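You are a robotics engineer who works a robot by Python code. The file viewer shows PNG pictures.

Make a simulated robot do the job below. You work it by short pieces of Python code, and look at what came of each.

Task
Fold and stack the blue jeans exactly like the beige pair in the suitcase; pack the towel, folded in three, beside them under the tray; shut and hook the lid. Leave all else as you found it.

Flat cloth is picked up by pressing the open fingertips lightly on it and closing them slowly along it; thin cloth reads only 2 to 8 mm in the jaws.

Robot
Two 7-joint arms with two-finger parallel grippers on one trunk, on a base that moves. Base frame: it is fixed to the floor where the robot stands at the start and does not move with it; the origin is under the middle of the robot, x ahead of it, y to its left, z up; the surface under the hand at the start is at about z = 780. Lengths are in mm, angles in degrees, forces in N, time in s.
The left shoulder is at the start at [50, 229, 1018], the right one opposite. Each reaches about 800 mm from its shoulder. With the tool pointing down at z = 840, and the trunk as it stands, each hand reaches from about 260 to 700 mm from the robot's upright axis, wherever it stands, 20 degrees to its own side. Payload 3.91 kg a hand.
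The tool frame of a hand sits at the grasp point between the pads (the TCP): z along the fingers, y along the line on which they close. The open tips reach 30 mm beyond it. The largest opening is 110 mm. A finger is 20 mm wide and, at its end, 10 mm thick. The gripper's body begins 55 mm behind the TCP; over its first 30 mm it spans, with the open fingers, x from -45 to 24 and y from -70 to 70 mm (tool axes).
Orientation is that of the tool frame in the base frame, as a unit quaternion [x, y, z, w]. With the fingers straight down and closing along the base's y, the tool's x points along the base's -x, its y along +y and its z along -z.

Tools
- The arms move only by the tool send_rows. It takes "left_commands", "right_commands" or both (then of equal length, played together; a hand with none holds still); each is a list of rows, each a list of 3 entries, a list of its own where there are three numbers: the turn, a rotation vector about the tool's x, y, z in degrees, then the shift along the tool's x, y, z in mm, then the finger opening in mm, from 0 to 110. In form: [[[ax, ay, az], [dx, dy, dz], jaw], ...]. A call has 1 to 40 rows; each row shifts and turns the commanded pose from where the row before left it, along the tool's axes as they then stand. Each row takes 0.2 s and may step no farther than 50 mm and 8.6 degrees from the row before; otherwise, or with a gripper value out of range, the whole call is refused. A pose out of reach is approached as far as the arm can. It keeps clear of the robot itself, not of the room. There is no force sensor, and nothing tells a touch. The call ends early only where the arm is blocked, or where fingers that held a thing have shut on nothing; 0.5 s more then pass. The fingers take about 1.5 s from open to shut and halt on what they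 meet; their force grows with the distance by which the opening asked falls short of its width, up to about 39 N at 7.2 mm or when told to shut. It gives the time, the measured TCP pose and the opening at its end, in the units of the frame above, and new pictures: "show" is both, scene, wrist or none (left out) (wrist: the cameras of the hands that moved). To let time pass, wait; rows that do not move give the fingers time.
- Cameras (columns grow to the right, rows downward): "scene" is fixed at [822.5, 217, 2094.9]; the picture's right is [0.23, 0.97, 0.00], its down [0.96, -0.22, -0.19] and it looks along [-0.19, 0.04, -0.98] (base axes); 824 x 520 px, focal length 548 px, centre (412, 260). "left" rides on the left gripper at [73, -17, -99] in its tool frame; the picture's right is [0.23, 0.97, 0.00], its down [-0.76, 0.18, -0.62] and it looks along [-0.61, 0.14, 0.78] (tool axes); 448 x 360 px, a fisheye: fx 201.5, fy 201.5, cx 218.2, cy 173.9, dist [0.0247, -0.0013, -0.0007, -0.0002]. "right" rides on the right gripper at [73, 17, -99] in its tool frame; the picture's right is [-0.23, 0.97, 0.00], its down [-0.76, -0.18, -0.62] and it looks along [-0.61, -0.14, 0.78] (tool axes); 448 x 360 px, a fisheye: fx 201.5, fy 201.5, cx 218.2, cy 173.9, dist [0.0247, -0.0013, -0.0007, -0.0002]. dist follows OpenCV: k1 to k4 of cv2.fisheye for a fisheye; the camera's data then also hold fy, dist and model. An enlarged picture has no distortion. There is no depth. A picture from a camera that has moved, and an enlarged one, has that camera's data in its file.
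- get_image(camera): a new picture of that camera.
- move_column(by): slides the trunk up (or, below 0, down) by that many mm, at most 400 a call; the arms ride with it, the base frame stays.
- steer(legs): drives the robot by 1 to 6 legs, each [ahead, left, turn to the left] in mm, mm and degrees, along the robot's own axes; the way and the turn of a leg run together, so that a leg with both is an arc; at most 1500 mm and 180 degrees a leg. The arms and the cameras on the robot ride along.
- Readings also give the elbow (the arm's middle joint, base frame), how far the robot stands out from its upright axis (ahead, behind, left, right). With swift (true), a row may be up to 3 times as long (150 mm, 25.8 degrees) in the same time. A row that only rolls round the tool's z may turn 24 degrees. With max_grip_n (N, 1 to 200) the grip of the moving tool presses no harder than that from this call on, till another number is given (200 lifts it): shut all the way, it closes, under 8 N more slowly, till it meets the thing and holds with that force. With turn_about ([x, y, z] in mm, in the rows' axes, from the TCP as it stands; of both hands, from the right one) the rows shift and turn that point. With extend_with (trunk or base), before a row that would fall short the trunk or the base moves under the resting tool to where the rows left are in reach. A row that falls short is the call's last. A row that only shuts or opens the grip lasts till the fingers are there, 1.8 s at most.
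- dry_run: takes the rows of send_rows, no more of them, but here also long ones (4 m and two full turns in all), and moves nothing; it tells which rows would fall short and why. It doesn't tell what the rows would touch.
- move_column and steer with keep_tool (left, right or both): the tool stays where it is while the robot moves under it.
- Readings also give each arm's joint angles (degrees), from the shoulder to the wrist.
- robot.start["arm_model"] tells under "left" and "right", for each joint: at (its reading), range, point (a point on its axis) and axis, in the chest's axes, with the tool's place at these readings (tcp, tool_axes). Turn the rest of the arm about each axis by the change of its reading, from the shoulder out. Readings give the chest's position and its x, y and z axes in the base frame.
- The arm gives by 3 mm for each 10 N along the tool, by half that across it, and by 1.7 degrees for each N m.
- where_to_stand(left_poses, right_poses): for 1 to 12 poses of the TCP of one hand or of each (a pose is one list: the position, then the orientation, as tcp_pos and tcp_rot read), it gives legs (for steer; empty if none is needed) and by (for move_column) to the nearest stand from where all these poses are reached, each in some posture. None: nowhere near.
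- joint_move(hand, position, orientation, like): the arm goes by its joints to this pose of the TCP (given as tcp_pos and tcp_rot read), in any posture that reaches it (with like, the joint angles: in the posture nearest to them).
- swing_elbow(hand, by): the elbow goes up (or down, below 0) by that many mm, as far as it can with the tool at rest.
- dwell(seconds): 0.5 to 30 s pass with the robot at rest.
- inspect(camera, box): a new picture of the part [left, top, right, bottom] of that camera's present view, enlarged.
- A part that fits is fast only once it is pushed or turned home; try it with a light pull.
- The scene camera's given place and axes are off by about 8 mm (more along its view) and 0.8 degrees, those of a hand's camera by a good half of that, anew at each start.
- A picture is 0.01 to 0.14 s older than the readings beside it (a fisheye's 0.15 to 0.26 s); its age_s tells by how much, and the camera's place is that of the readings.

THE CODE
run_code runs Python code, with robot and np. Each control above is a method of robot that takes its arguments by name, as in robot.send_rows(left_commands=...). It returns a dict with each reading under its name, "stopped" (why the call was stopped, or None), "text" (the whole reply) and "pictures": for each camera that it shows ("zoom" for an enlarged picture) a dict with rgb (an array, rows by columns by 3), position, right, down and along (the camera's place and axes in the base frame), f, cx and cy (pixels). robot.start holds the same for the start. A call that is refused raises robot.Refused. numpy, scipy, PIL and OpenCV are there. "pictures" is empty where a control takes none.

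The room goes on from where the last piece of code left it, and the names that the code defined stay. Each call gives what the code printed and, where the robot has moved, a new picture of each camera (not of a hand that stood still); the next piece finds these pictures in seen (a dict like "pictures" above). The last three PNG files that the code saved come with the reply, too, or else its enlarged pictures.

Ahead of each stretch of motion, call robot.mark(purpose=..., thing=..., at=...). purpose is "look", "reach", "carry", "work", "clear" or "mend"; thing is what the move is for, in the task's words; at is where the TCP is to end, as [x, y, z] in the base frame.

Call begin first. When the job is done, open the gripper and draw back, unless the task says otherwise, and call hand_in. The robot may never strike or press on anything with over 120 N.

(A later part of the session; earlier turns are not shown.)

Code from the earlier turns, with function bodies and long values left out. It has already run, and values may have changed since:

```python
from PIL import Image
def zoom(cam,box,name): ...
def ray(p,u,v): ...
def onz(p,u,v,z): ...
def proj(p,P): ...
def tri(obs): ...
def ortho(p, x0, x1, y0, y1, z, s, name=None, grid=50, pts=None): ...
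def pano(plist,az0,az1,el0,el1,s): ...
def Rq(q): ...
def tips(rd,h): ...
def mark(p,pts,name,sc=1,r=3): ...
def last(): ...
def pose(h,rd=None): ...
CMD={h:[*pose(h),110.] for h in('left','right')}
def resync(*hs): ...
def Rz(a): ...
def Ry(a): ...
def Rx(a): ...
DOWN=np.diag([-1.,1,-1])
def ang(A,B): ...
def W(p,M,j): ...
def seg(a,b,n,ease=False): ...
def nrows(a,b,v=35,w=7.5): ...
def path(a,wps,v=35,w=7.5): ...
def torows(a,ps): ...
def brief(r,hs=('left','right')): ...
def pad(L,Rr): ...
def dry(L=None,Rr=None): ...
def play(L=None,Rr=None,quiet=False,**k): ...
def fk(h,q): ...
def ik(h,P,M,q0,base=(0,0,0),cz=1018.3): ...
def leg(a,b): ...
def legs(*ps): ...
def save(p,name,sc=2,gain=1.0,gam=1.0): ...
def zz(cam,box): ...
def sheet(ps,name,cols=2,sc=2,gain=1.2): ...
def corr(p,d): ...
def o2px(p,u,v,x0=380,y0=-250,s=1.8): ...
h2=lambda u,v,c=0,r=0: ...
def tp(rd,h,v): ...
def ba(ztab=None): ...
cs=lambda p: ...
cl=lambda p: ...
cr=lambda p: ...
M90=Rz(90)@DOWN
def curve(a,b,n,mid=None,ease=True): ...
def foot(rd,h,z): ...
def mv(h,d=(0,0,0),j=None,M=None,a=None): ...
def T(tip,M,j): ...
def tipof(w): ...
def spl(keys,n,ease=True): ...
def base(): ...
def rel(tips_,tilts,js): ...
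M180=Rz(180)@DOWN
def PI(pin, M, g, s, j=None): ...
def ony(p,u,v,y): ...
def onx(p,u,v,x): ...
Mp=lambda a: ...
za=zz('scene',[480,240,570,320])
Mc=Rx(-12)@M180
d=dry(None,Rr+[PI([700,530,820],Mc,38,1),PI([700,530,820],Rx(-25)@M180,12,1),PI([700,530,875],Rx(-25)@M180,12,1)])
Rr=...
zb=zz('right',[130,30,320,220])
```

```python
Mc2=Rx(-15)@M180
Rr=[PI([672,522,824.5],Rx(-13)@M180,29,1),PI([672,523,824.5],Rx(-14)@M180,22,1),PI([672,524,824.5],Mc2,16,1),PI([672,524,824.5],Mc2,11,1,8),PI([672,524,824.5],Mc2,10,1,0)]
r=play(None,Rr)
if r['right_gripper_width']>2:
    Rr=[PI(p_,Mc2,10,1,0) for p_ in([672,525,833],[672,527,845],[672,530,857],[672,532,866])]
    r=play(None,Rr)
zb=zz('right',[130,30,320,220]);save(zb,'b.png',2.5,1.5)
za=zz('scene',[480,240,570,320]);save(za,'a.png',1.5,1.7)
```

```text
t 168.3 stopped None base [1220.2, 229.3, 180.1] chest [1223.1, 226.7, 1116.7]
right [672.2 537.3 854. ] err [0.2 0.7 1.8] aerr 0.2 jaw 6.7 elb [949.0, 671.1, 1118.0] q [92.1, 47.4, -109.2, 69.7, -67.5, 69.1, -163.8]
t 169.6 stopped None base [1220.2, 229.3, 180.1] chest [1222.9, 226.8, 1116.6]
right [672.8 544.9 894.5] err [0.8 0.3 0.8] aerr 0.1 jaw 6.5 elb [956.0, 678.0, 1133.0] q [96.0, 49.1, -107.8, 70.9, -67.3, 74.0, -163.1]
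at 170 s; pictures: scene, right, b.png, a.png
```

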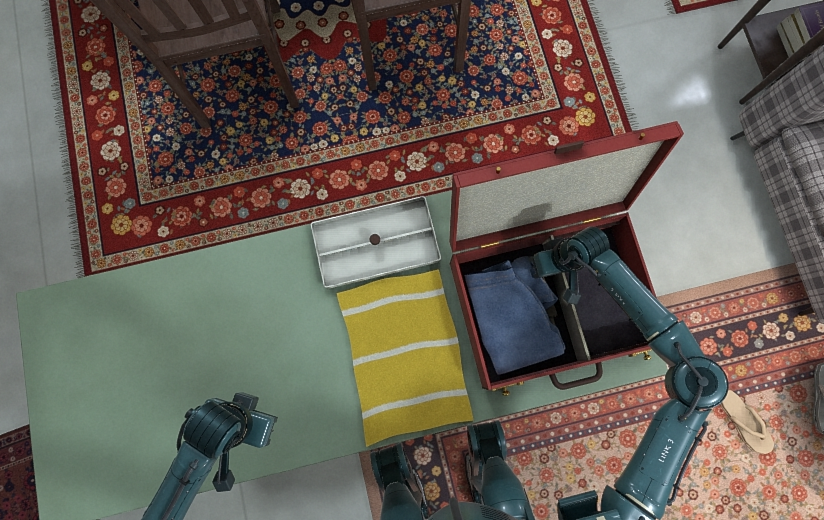

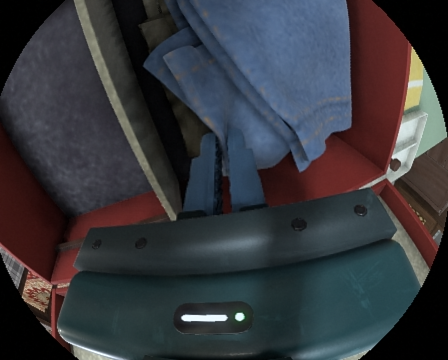

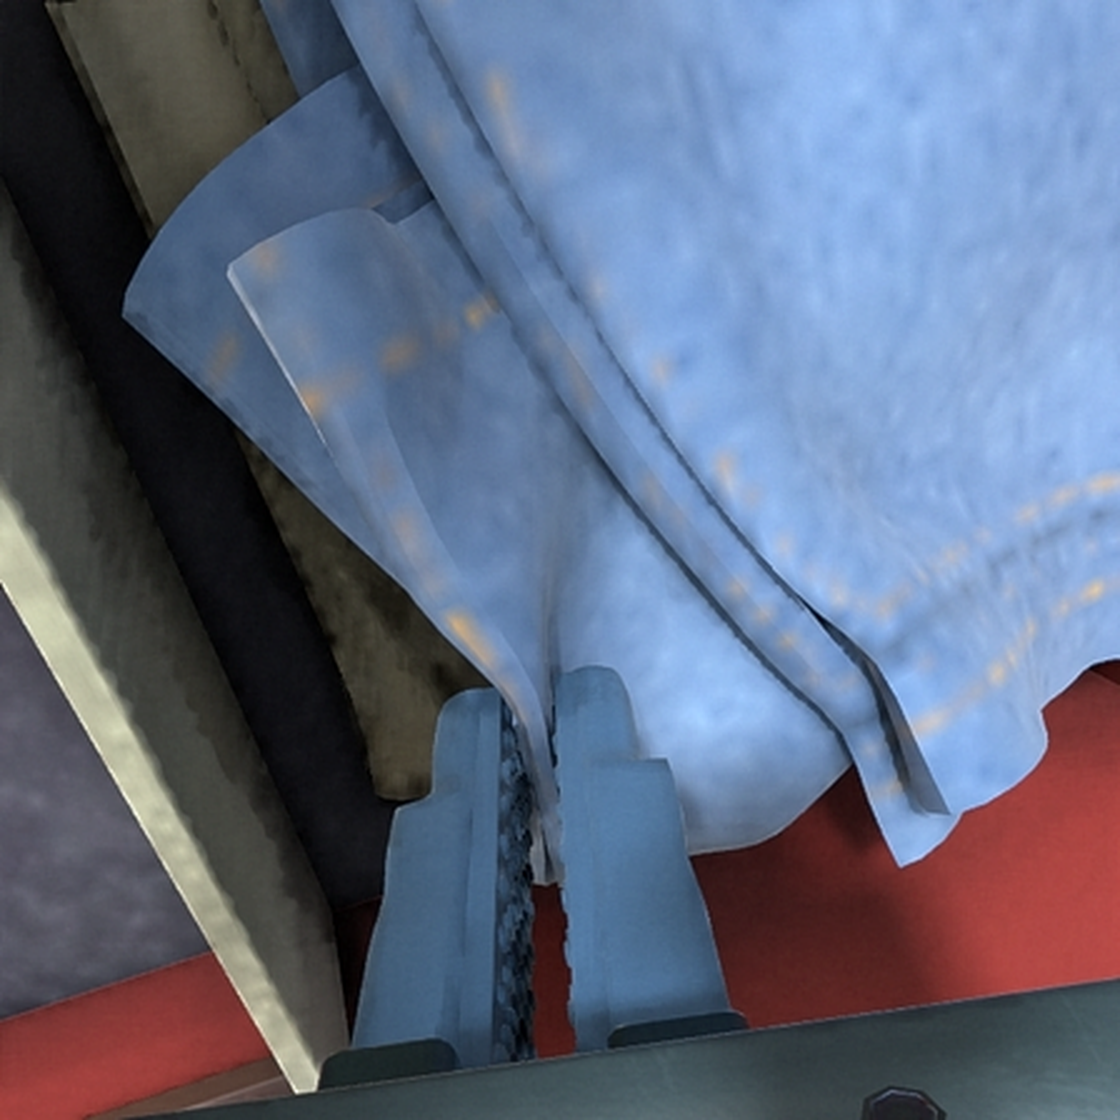

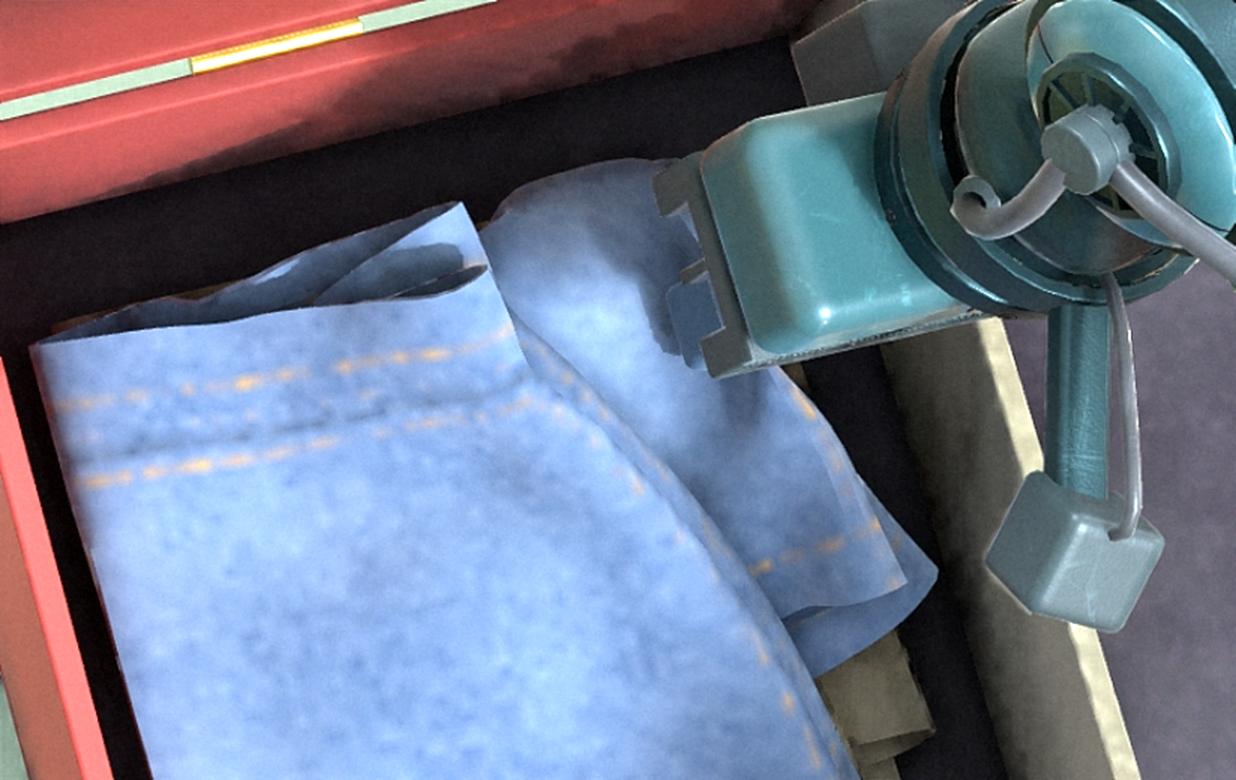

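```python
Rr=[PI(p_,Rx(a)@M180,10,1,0) for p_,a in(([674,540,867],-12),([678,548,863],-9),([682,554,855],-7),([684,557,846],-5),([684,557,837],-4))]
r=play(None,Rr)
zb=zz('right',[130,30,320,220]);save(zb,'b.png',2.5,1.5)
za=zz('scene',[470,240,580,340]);save(za,'a.png',1.7,1.7)
```

```text
t 171.2 stopped None base [1220.2, 229.3, 180.1] chest [1222.9, 226.7, 1116.3]
right [684.7 564.3 867.6] err [0.7 0.2 1. ] aerr 0.0 jaw 6.2 elb [955.9, 677.1, 1139.0] q [98.1, 48.9, -114.7, 75.6, -76.0, 72.0, -157.1]
at 171 s; pictures: scene, right, b.png, a.png
```

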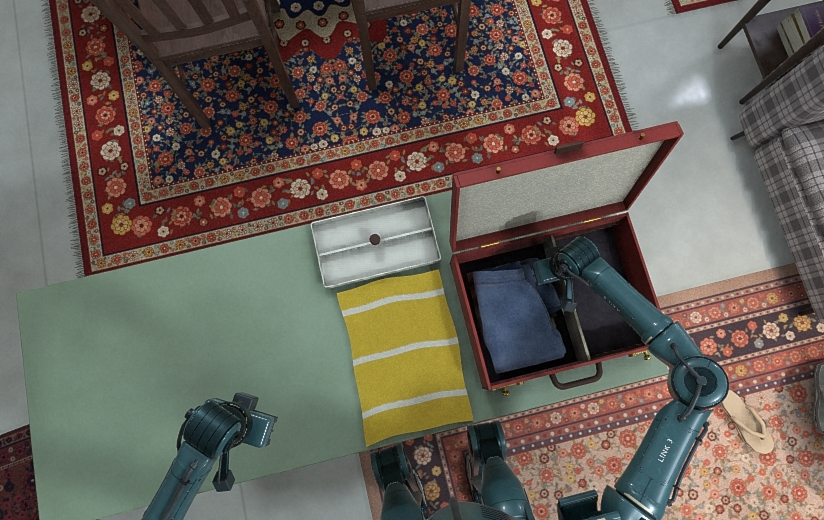

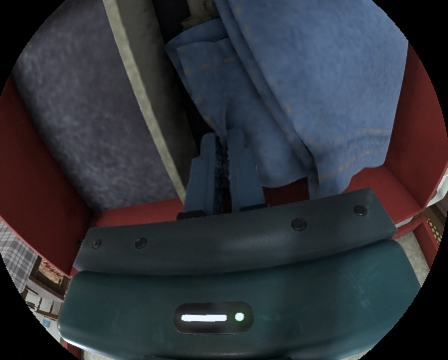

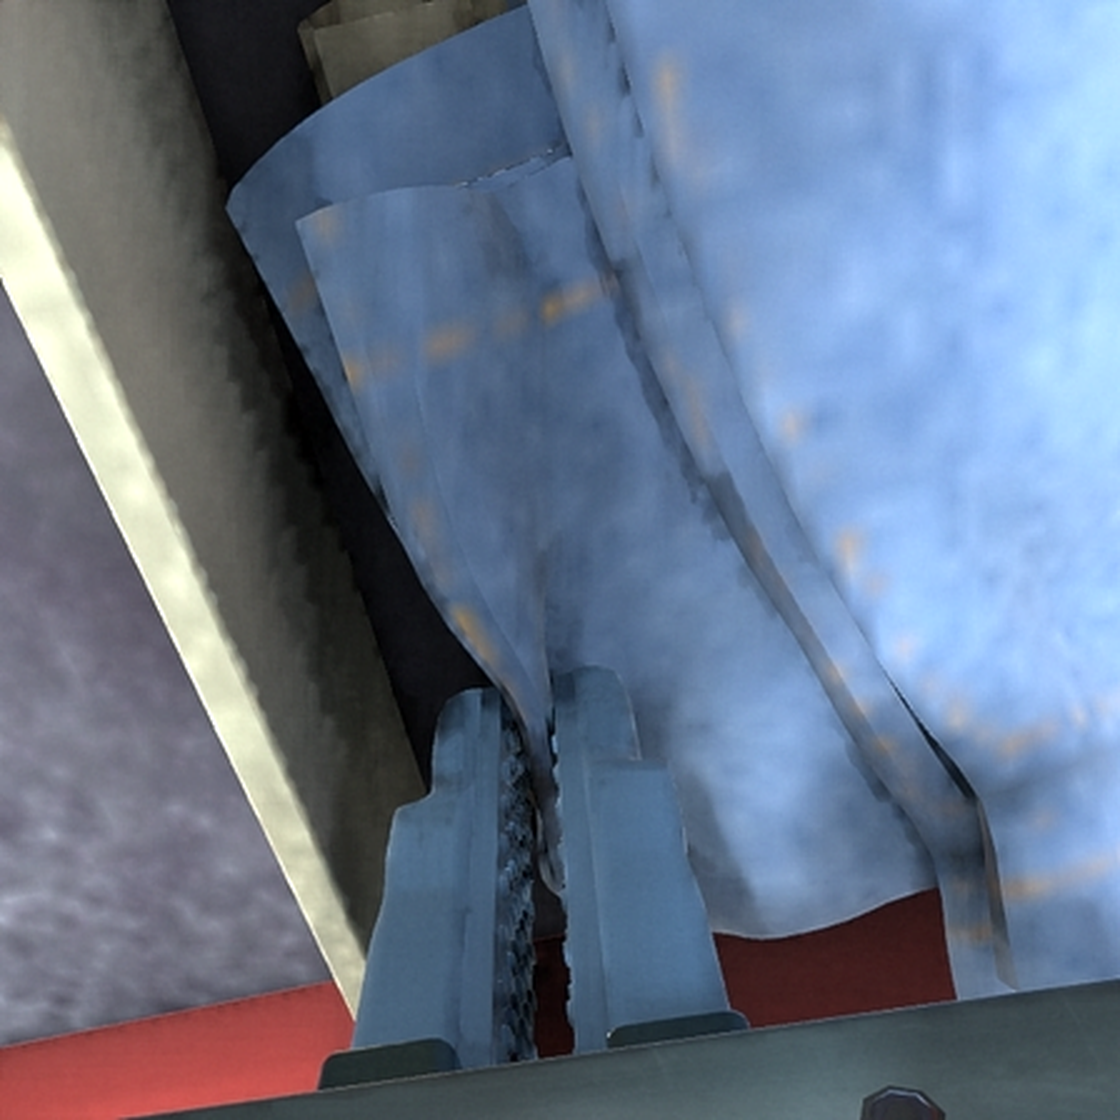

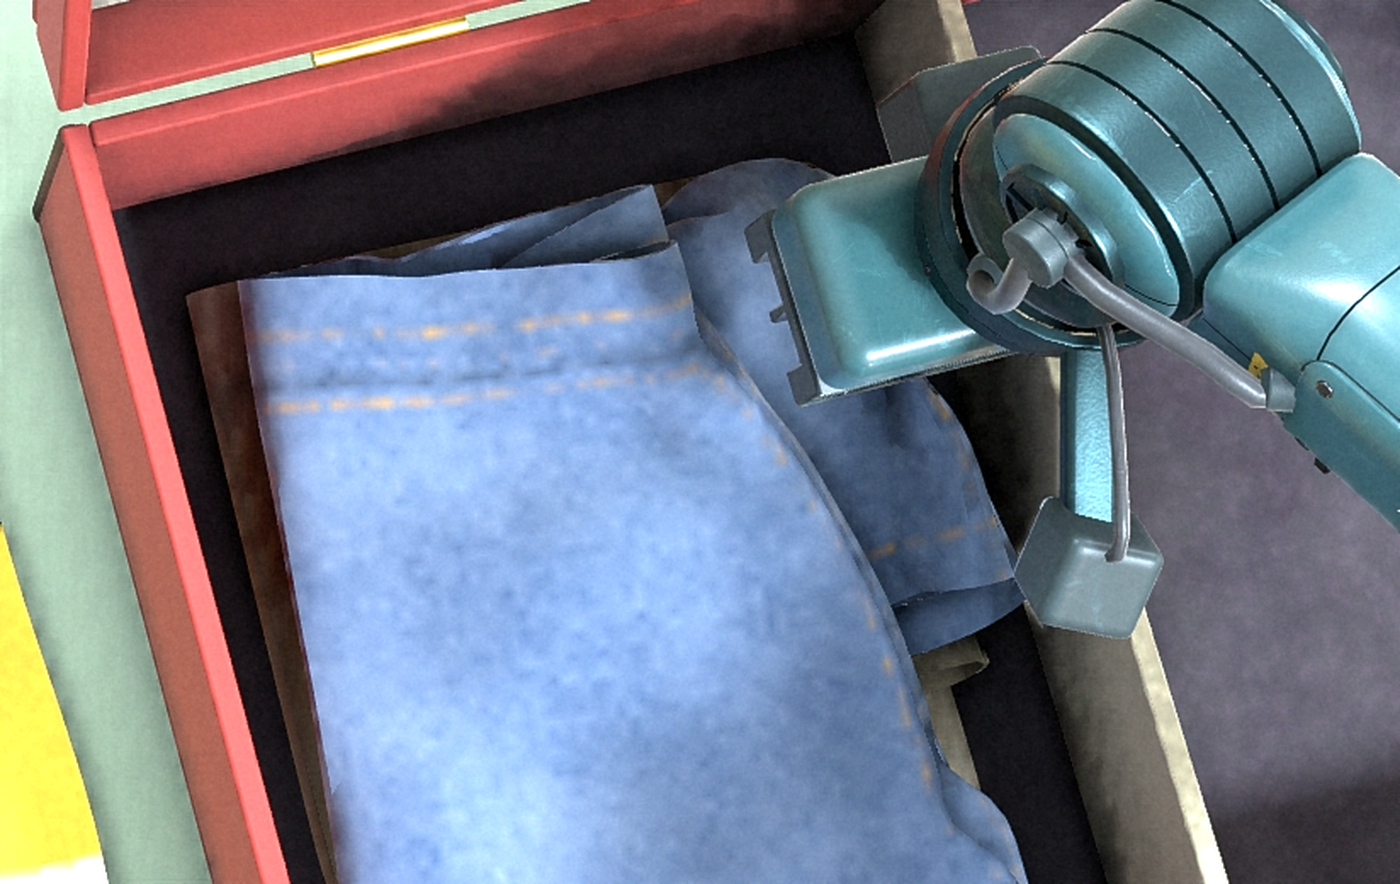

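```python
Mc3=Rx(-4)@M180
Rr=[PI([684,552,834],Mc3,10,1,0),PI([683,547,831],Mc3,10,1,0)]
c=Rr[-1]
robot.mark(purpose='clear',thing='blue jeans in the suitcase',at=[800,280,1000])
Rr+=[mv('right',(0,0,1),14,a=c),mv('right',(0,1,3),22,a=c),mv('right',(0,3,14),24,a=c),mv('right',(0,3,35),24,a=c),mv('right',(4,-2,65),28,a=c)]
Rr+=curve(Rr[-1],W([830,290,1000],Rz(110)@DOWN,45),12,[0,25,28])
d=dry(None,Rr)
if 'every row is in reach' in d['text']:
    r=play(None,Rr)
    zd=zz('scene',[455,245,595,385]);p=cs(zd);p['rgb']=np.clip(p['rgb']*1.6,0,255).astype(np.uint8)
    ortho(p,590,910,350,620,840,3.5,'a.png',grid=20,pts=[[632,388,0],[635,512,0],[862,563,0],[858,409,0],[778,570,0],[799,388,0],[638,565,0]])
    za=zz('scene',[490,245,570,310]);save(za,'b.png',1.5,1.7)
```

```text
every row is in reach
t 175.6 stopped None base [1220.2, 229.3, 180.1] chest [1222.9, 227.0, 1116.4]
right [ 830.8  289.6 1000. ] err [ 0.8 -0.4  0. ] aerr 0.5 jaw 43.2 elb [919.9, 568.1, 1257.8] q [120.6, 24.5, -110.8, 108.8, -65.7, 75.7, -33.7]
at 176 s; pictures: scene, right, a.png, b.png
```

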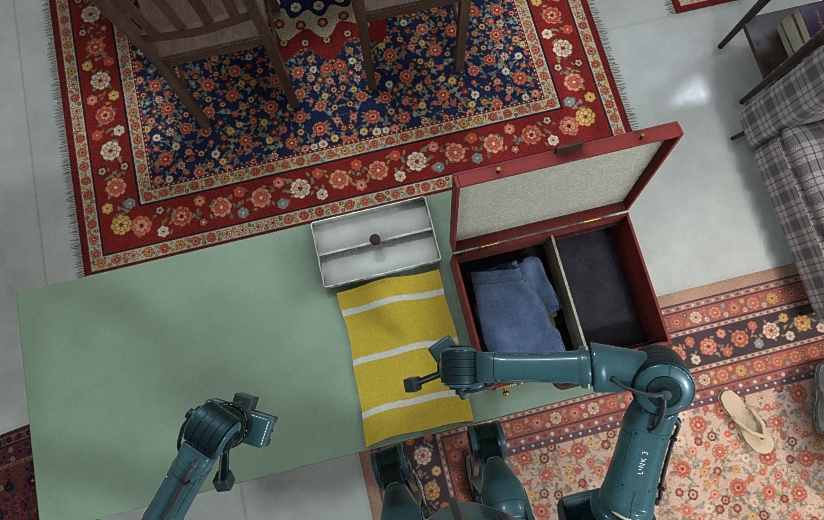

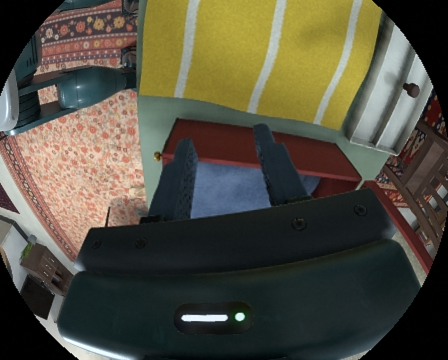

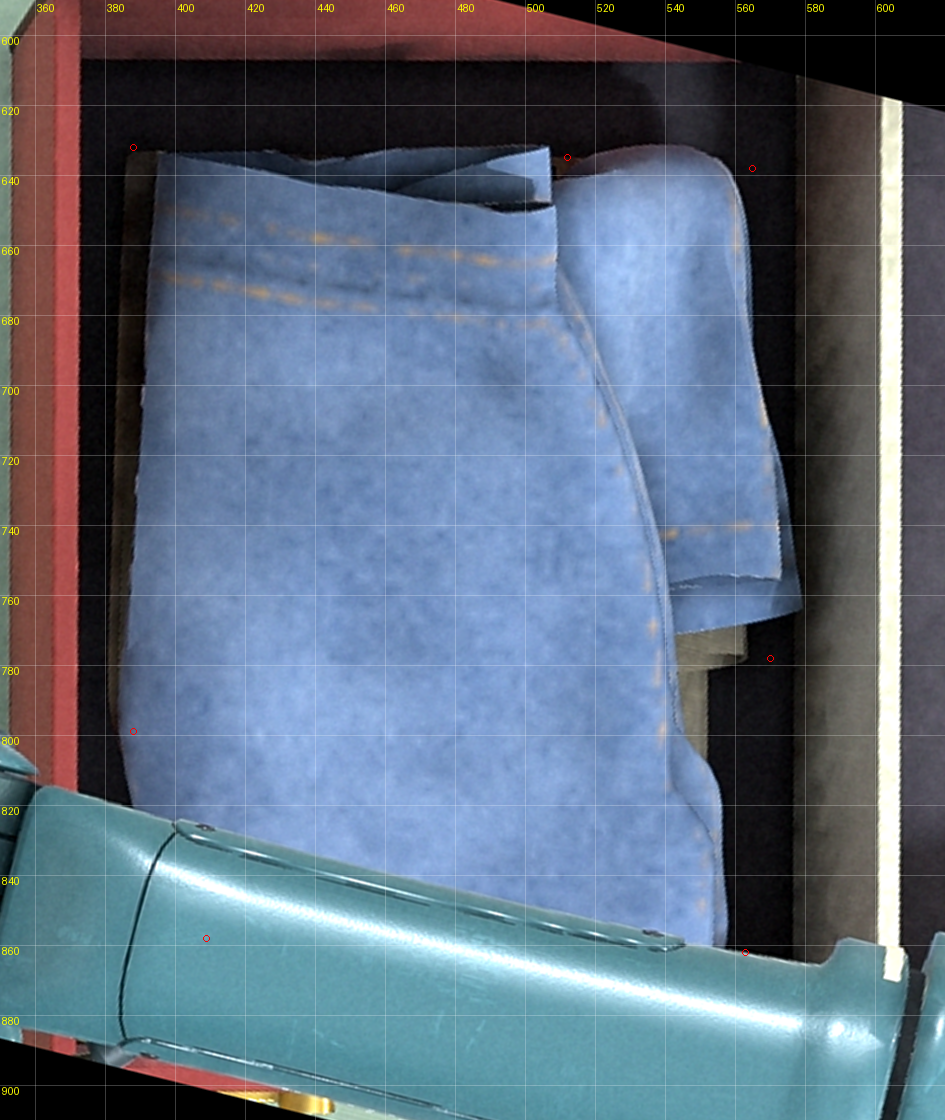

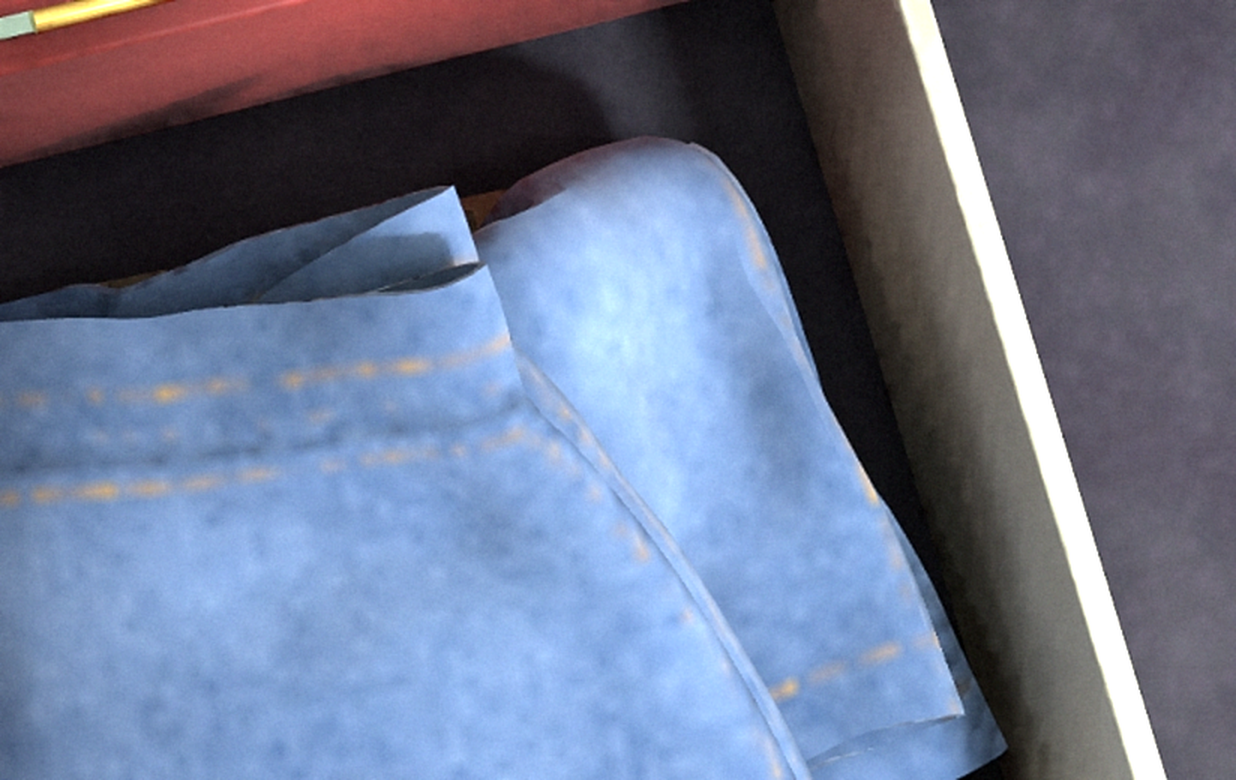

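```python
zt1=zz('scene',[300,190,490,450])
ortho(cs(zt1),400,990,20,380,793,2.2,'a.png',grid=20)
zr=zz('right',[125,20,245,140]);zl=zz('left',[45,35,145,135]);sheet([zl,zr],'b.png',gain=1.1)
```

```text
at 176 s; pictures: a.png, b.png
```

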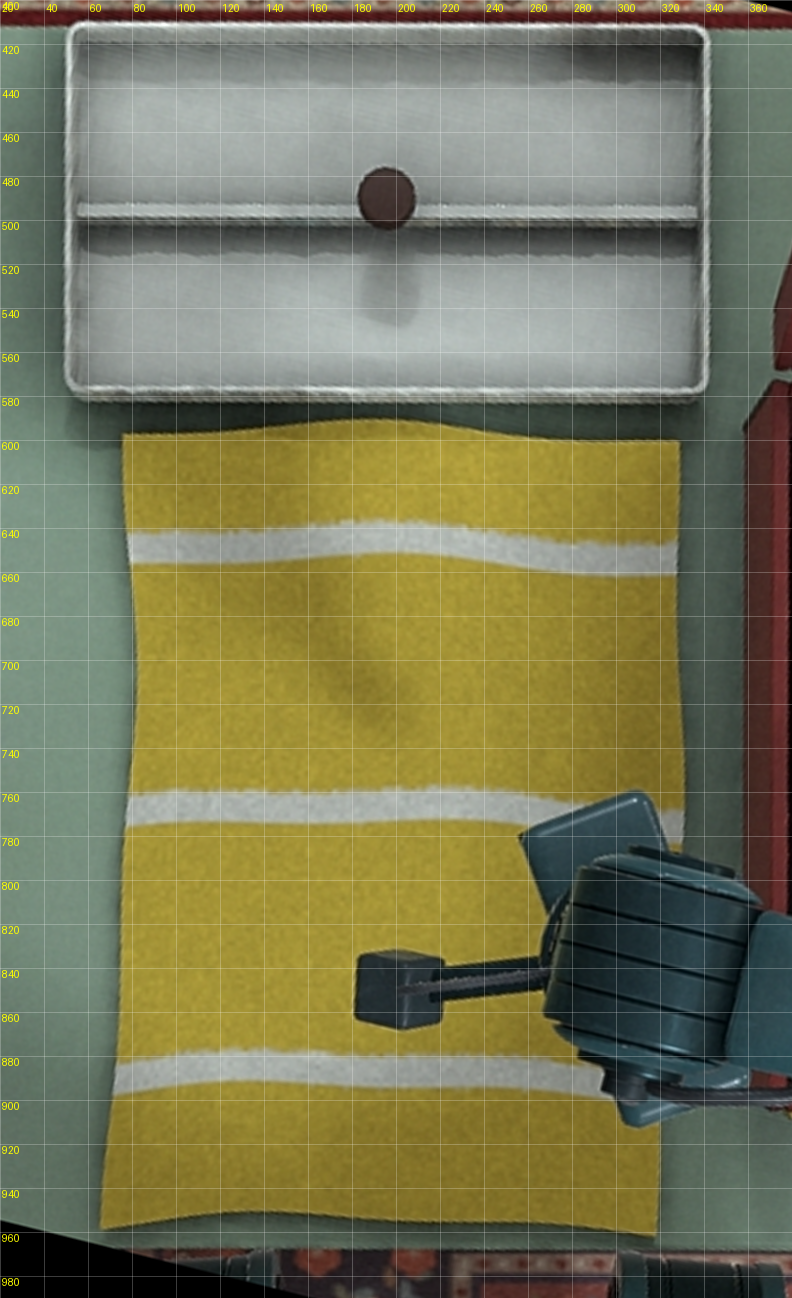

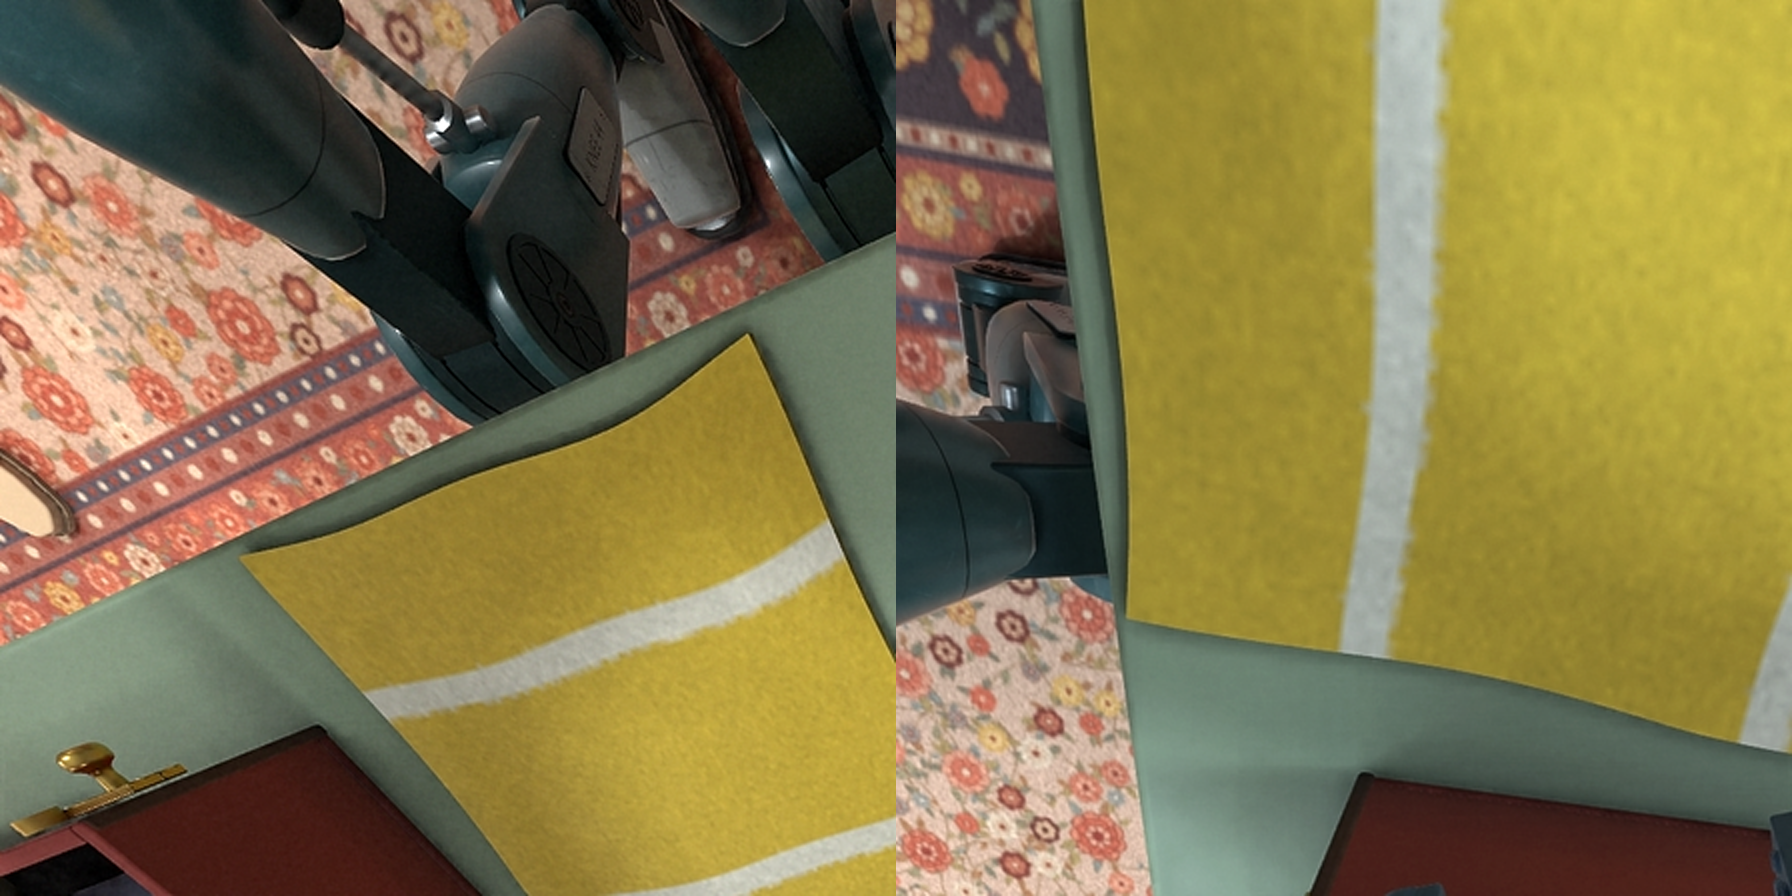

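```python
robot.mark(purpose='reach',thing='towel, near edge',at=[946,284,815])
Mt=Ry(4)@M90
L=curve(CMD['left'],PI([924,98,830],Mt,38,1),12,[0,-15,25])
Rr=curve(CMD['right'],PI([927,284,830],Mt,38,1),12,[10,0,15])
Lx=[PI([924,98,787],Mt,38,1),T([964,98,802],Ry(15)@M90,0),T([875,98,880],Ry(-5)@M90,0),T([787,98,803],Ry(-35)@M90,0)]
Rx_=[PI([927,284,785],Mt,38,1),T([967,284,800],Ry(15)@M90,0),T([877,284,880],Ry(-5)@M90,0),T([790,284,803],Ry(-35)@M90,0)]
d=dry(L+Lx,Rr+Rx_)
```

```text
left hand would fall short: row 14 (row 14: joint 4 at its end (1 is at the shoulder); short by 12.0 mm and 4.0 degrees; another posture of the arm reaches the last pose; with extend_with the robot looks for a place from which the rows are in reach)
at 176 s; pictures: scene
```

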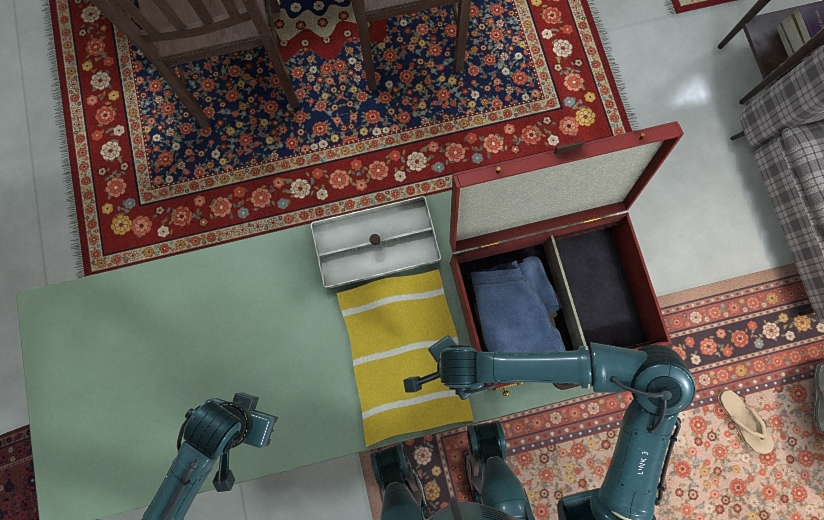

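```python
Lx[1]=T([964,98,802],Ry(0)@M90,0);Rx_[1]=T([967,284,800],Ry(0)@M90,0)
d=dry(L+Lx,Rr+Rx_)
if 'every row is in reach' in d['text']:
    r=play(L,Rr)
    l9=zz('left',[150,45,300,195]);r9=zz('right',[150,50,300,200])
    a=ortho(cl(l9),880,1000,40,160,790,6,grid=20,pts=foot(last(),'left',790));b=ortho(cr(r9),880,1000,220,340,790,6,grid=20,pts=foot(last(),'right',790))
    Image.fromarray(np.hstack([np.array(a),np.array(b)])).save('a.png')
```

```text
every row is in reach
t 178.6 stopped None base [1220.2, 229.3, 180.1] chest [1223.0, 227.1, 1117.0]
left [944.6  97.6 858.5] err [-0.4 -0.4 -0.1] aerr 0.3 jaw 39.6 elb [926.1, -191.0, 1127.1] q [94.0, 40.9, -111.5, 140.0, 73.2, -76.2, 11.3]
right [948.6 283.9 859. ] err [ 0.6 -0.1  0.4] aerr 0.3 jaw 37.2 elb [888.9, 513.9, 1227.9] q [113.5, 13.8, -125.5, 132.9, -96.4, 54.8, 24.9]
at 179 s; pictures: scene, right, left, a.png
```

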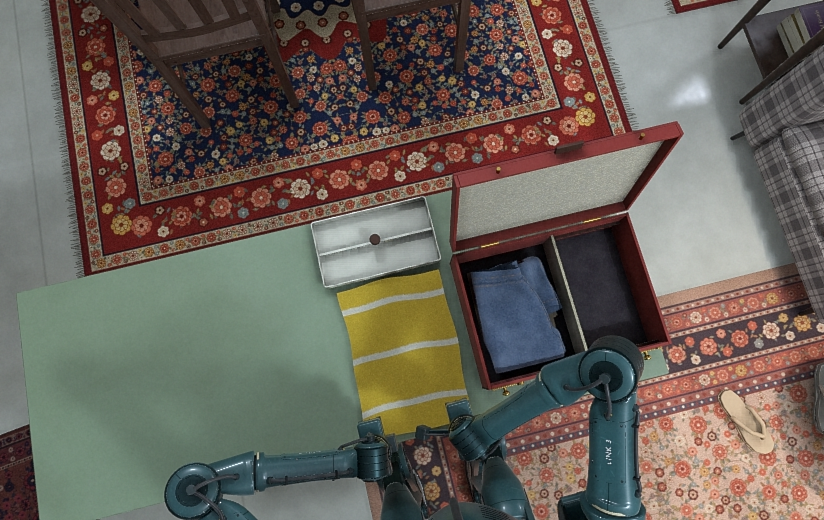

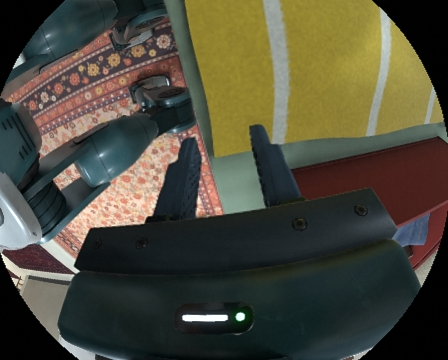

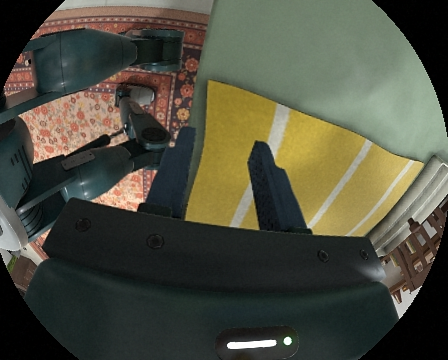

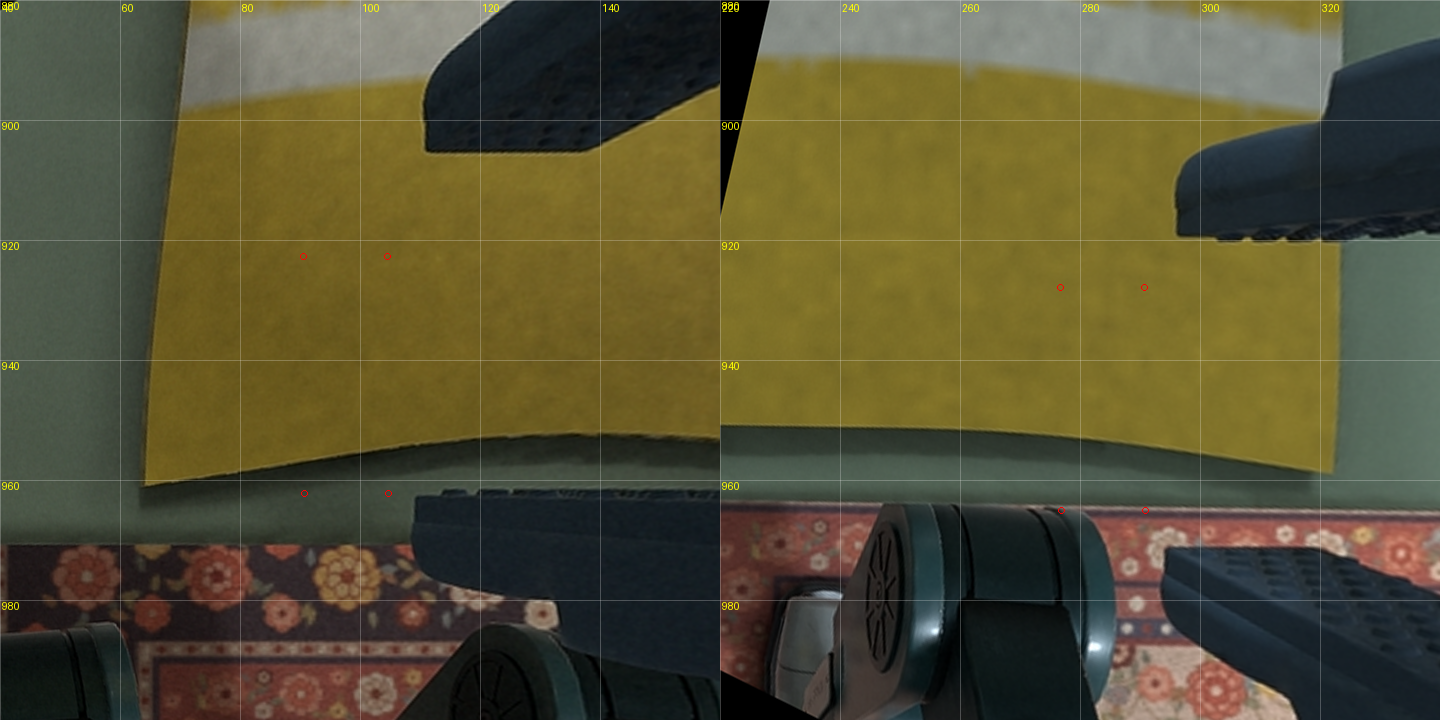

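```python
L=[PI([924,98,z],Mt,38,1) for z in(812,799,791,786.5)];Rr=[PI([923,284,z],Mt,38,1) for z in(812,799,790,785)]
r=play(L,Rr)
sheet([zz('left',[150,70,300,220]),zz('right',[150,70,300,220])],'a.png',gain=1.2)
```

```text
t 179.9 stopped None base [1220.2, 229.3, 180.1] chest [1223.3, 227.1, 1116.6]
left [944.7  97.5 815.7] err [-0.3 -0.5  0.6] aerr 0.4 jaw 39.6 elb [922.1, -184.9, 1104.0] q [89.1, 39.3, -116.9, 136.9, 64.5, -72.9, 12.7]
right [944.5 284.1 814.1] err [0.5 0.1 0.5] aerr 0.3 jaw 37.2 elb [875.9, 500.1, 1195.8] q [107.5, 11.0, -130.6, 129.3, -104.9, 52.5, 28.4]
at 180 s; pictures: scene, right, left, a.png
```

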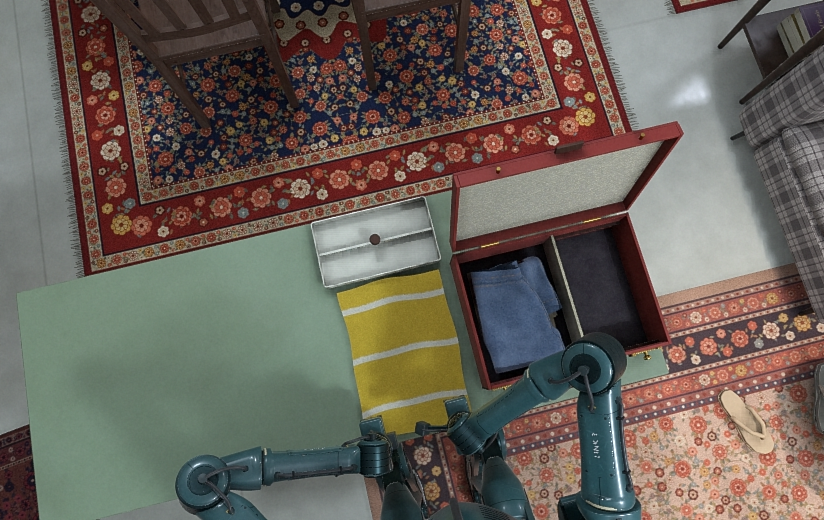

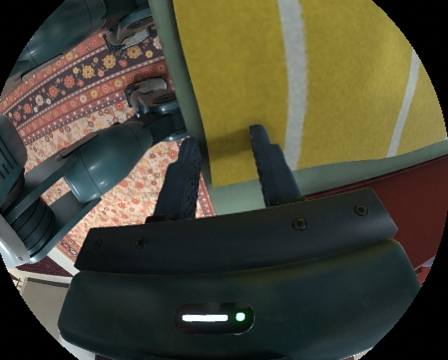

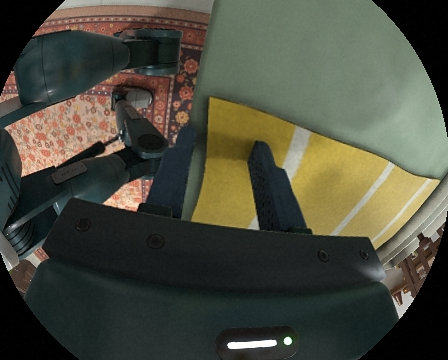

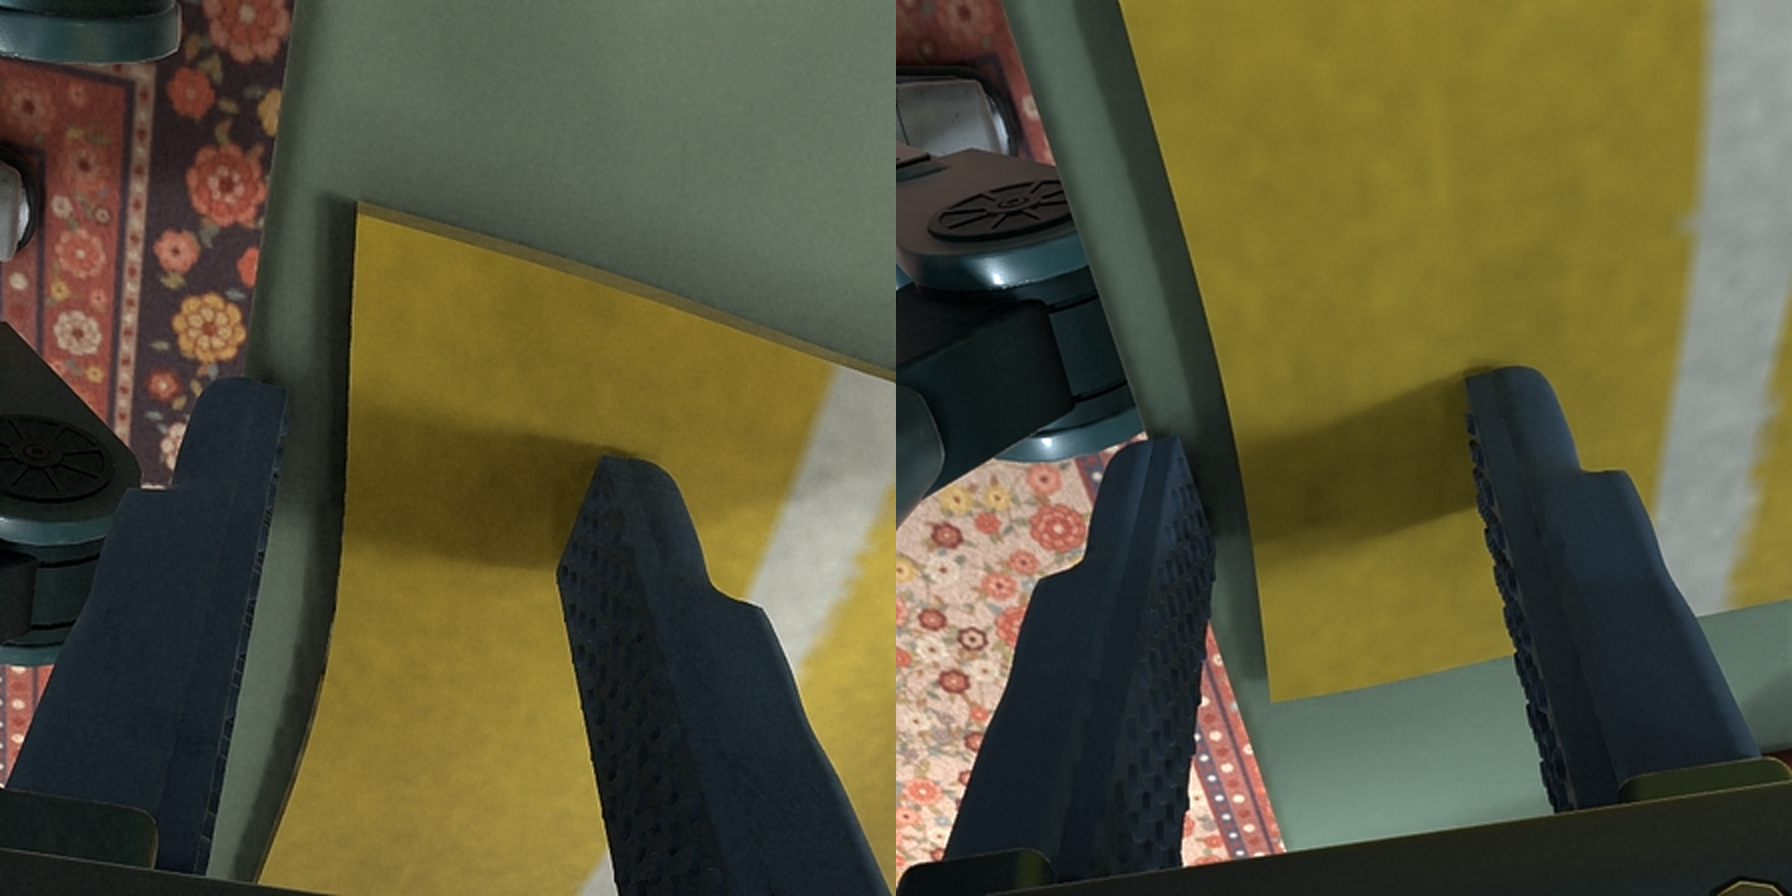

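```python
robot.mark(purpose='work',thing='towel: pinch the near edge, draw it off the tray and fold the first third',at=[775,284,828])
gs=[(38,38,4),(32,32,4),(26,26,5),(20,20,6),(14,14,7),(8,8,8),(5,0,8)]
L=[PI([924+0.1*(38-g),98,784],Ry(a)@M90,g,1,j) for g,j,a in gs];Rr=[PI([923+0.1*(38-g),284,782.5],Ry(a)@M90,g,1,j) for g,j,a in gs]
r=play(L,Rr)
sheet([zz('left',[150,70,300,220]),zz('right',[150,70,300,220])],'a.png',gain=1.2)
```

```text
t 181.4 stopped None base [1220.3, 229.3, 180.1] chest [1223.9, 227.3, 1116.3]
left [934.9  98.1 816.1] err [0.9 0.1 2.7] aerr 0.3 jaw 4.3 elb [920.9, -182.9, 1103.1] q [89.0, 39.0, -117.3, 137.3, 59.9, -73.8, 14.2]
right [934.9 283.5 814.2] err [ 1.9 -0.5  2.3] aerr 0.2 jaw 4.3 elb [876.0, 496.1, 1197.0] q [107.6, 10.2, -130.9, 129.4, -109.1, 54.1, 31.7]
at 181 s; pictures: scene, right, left, a.png
```

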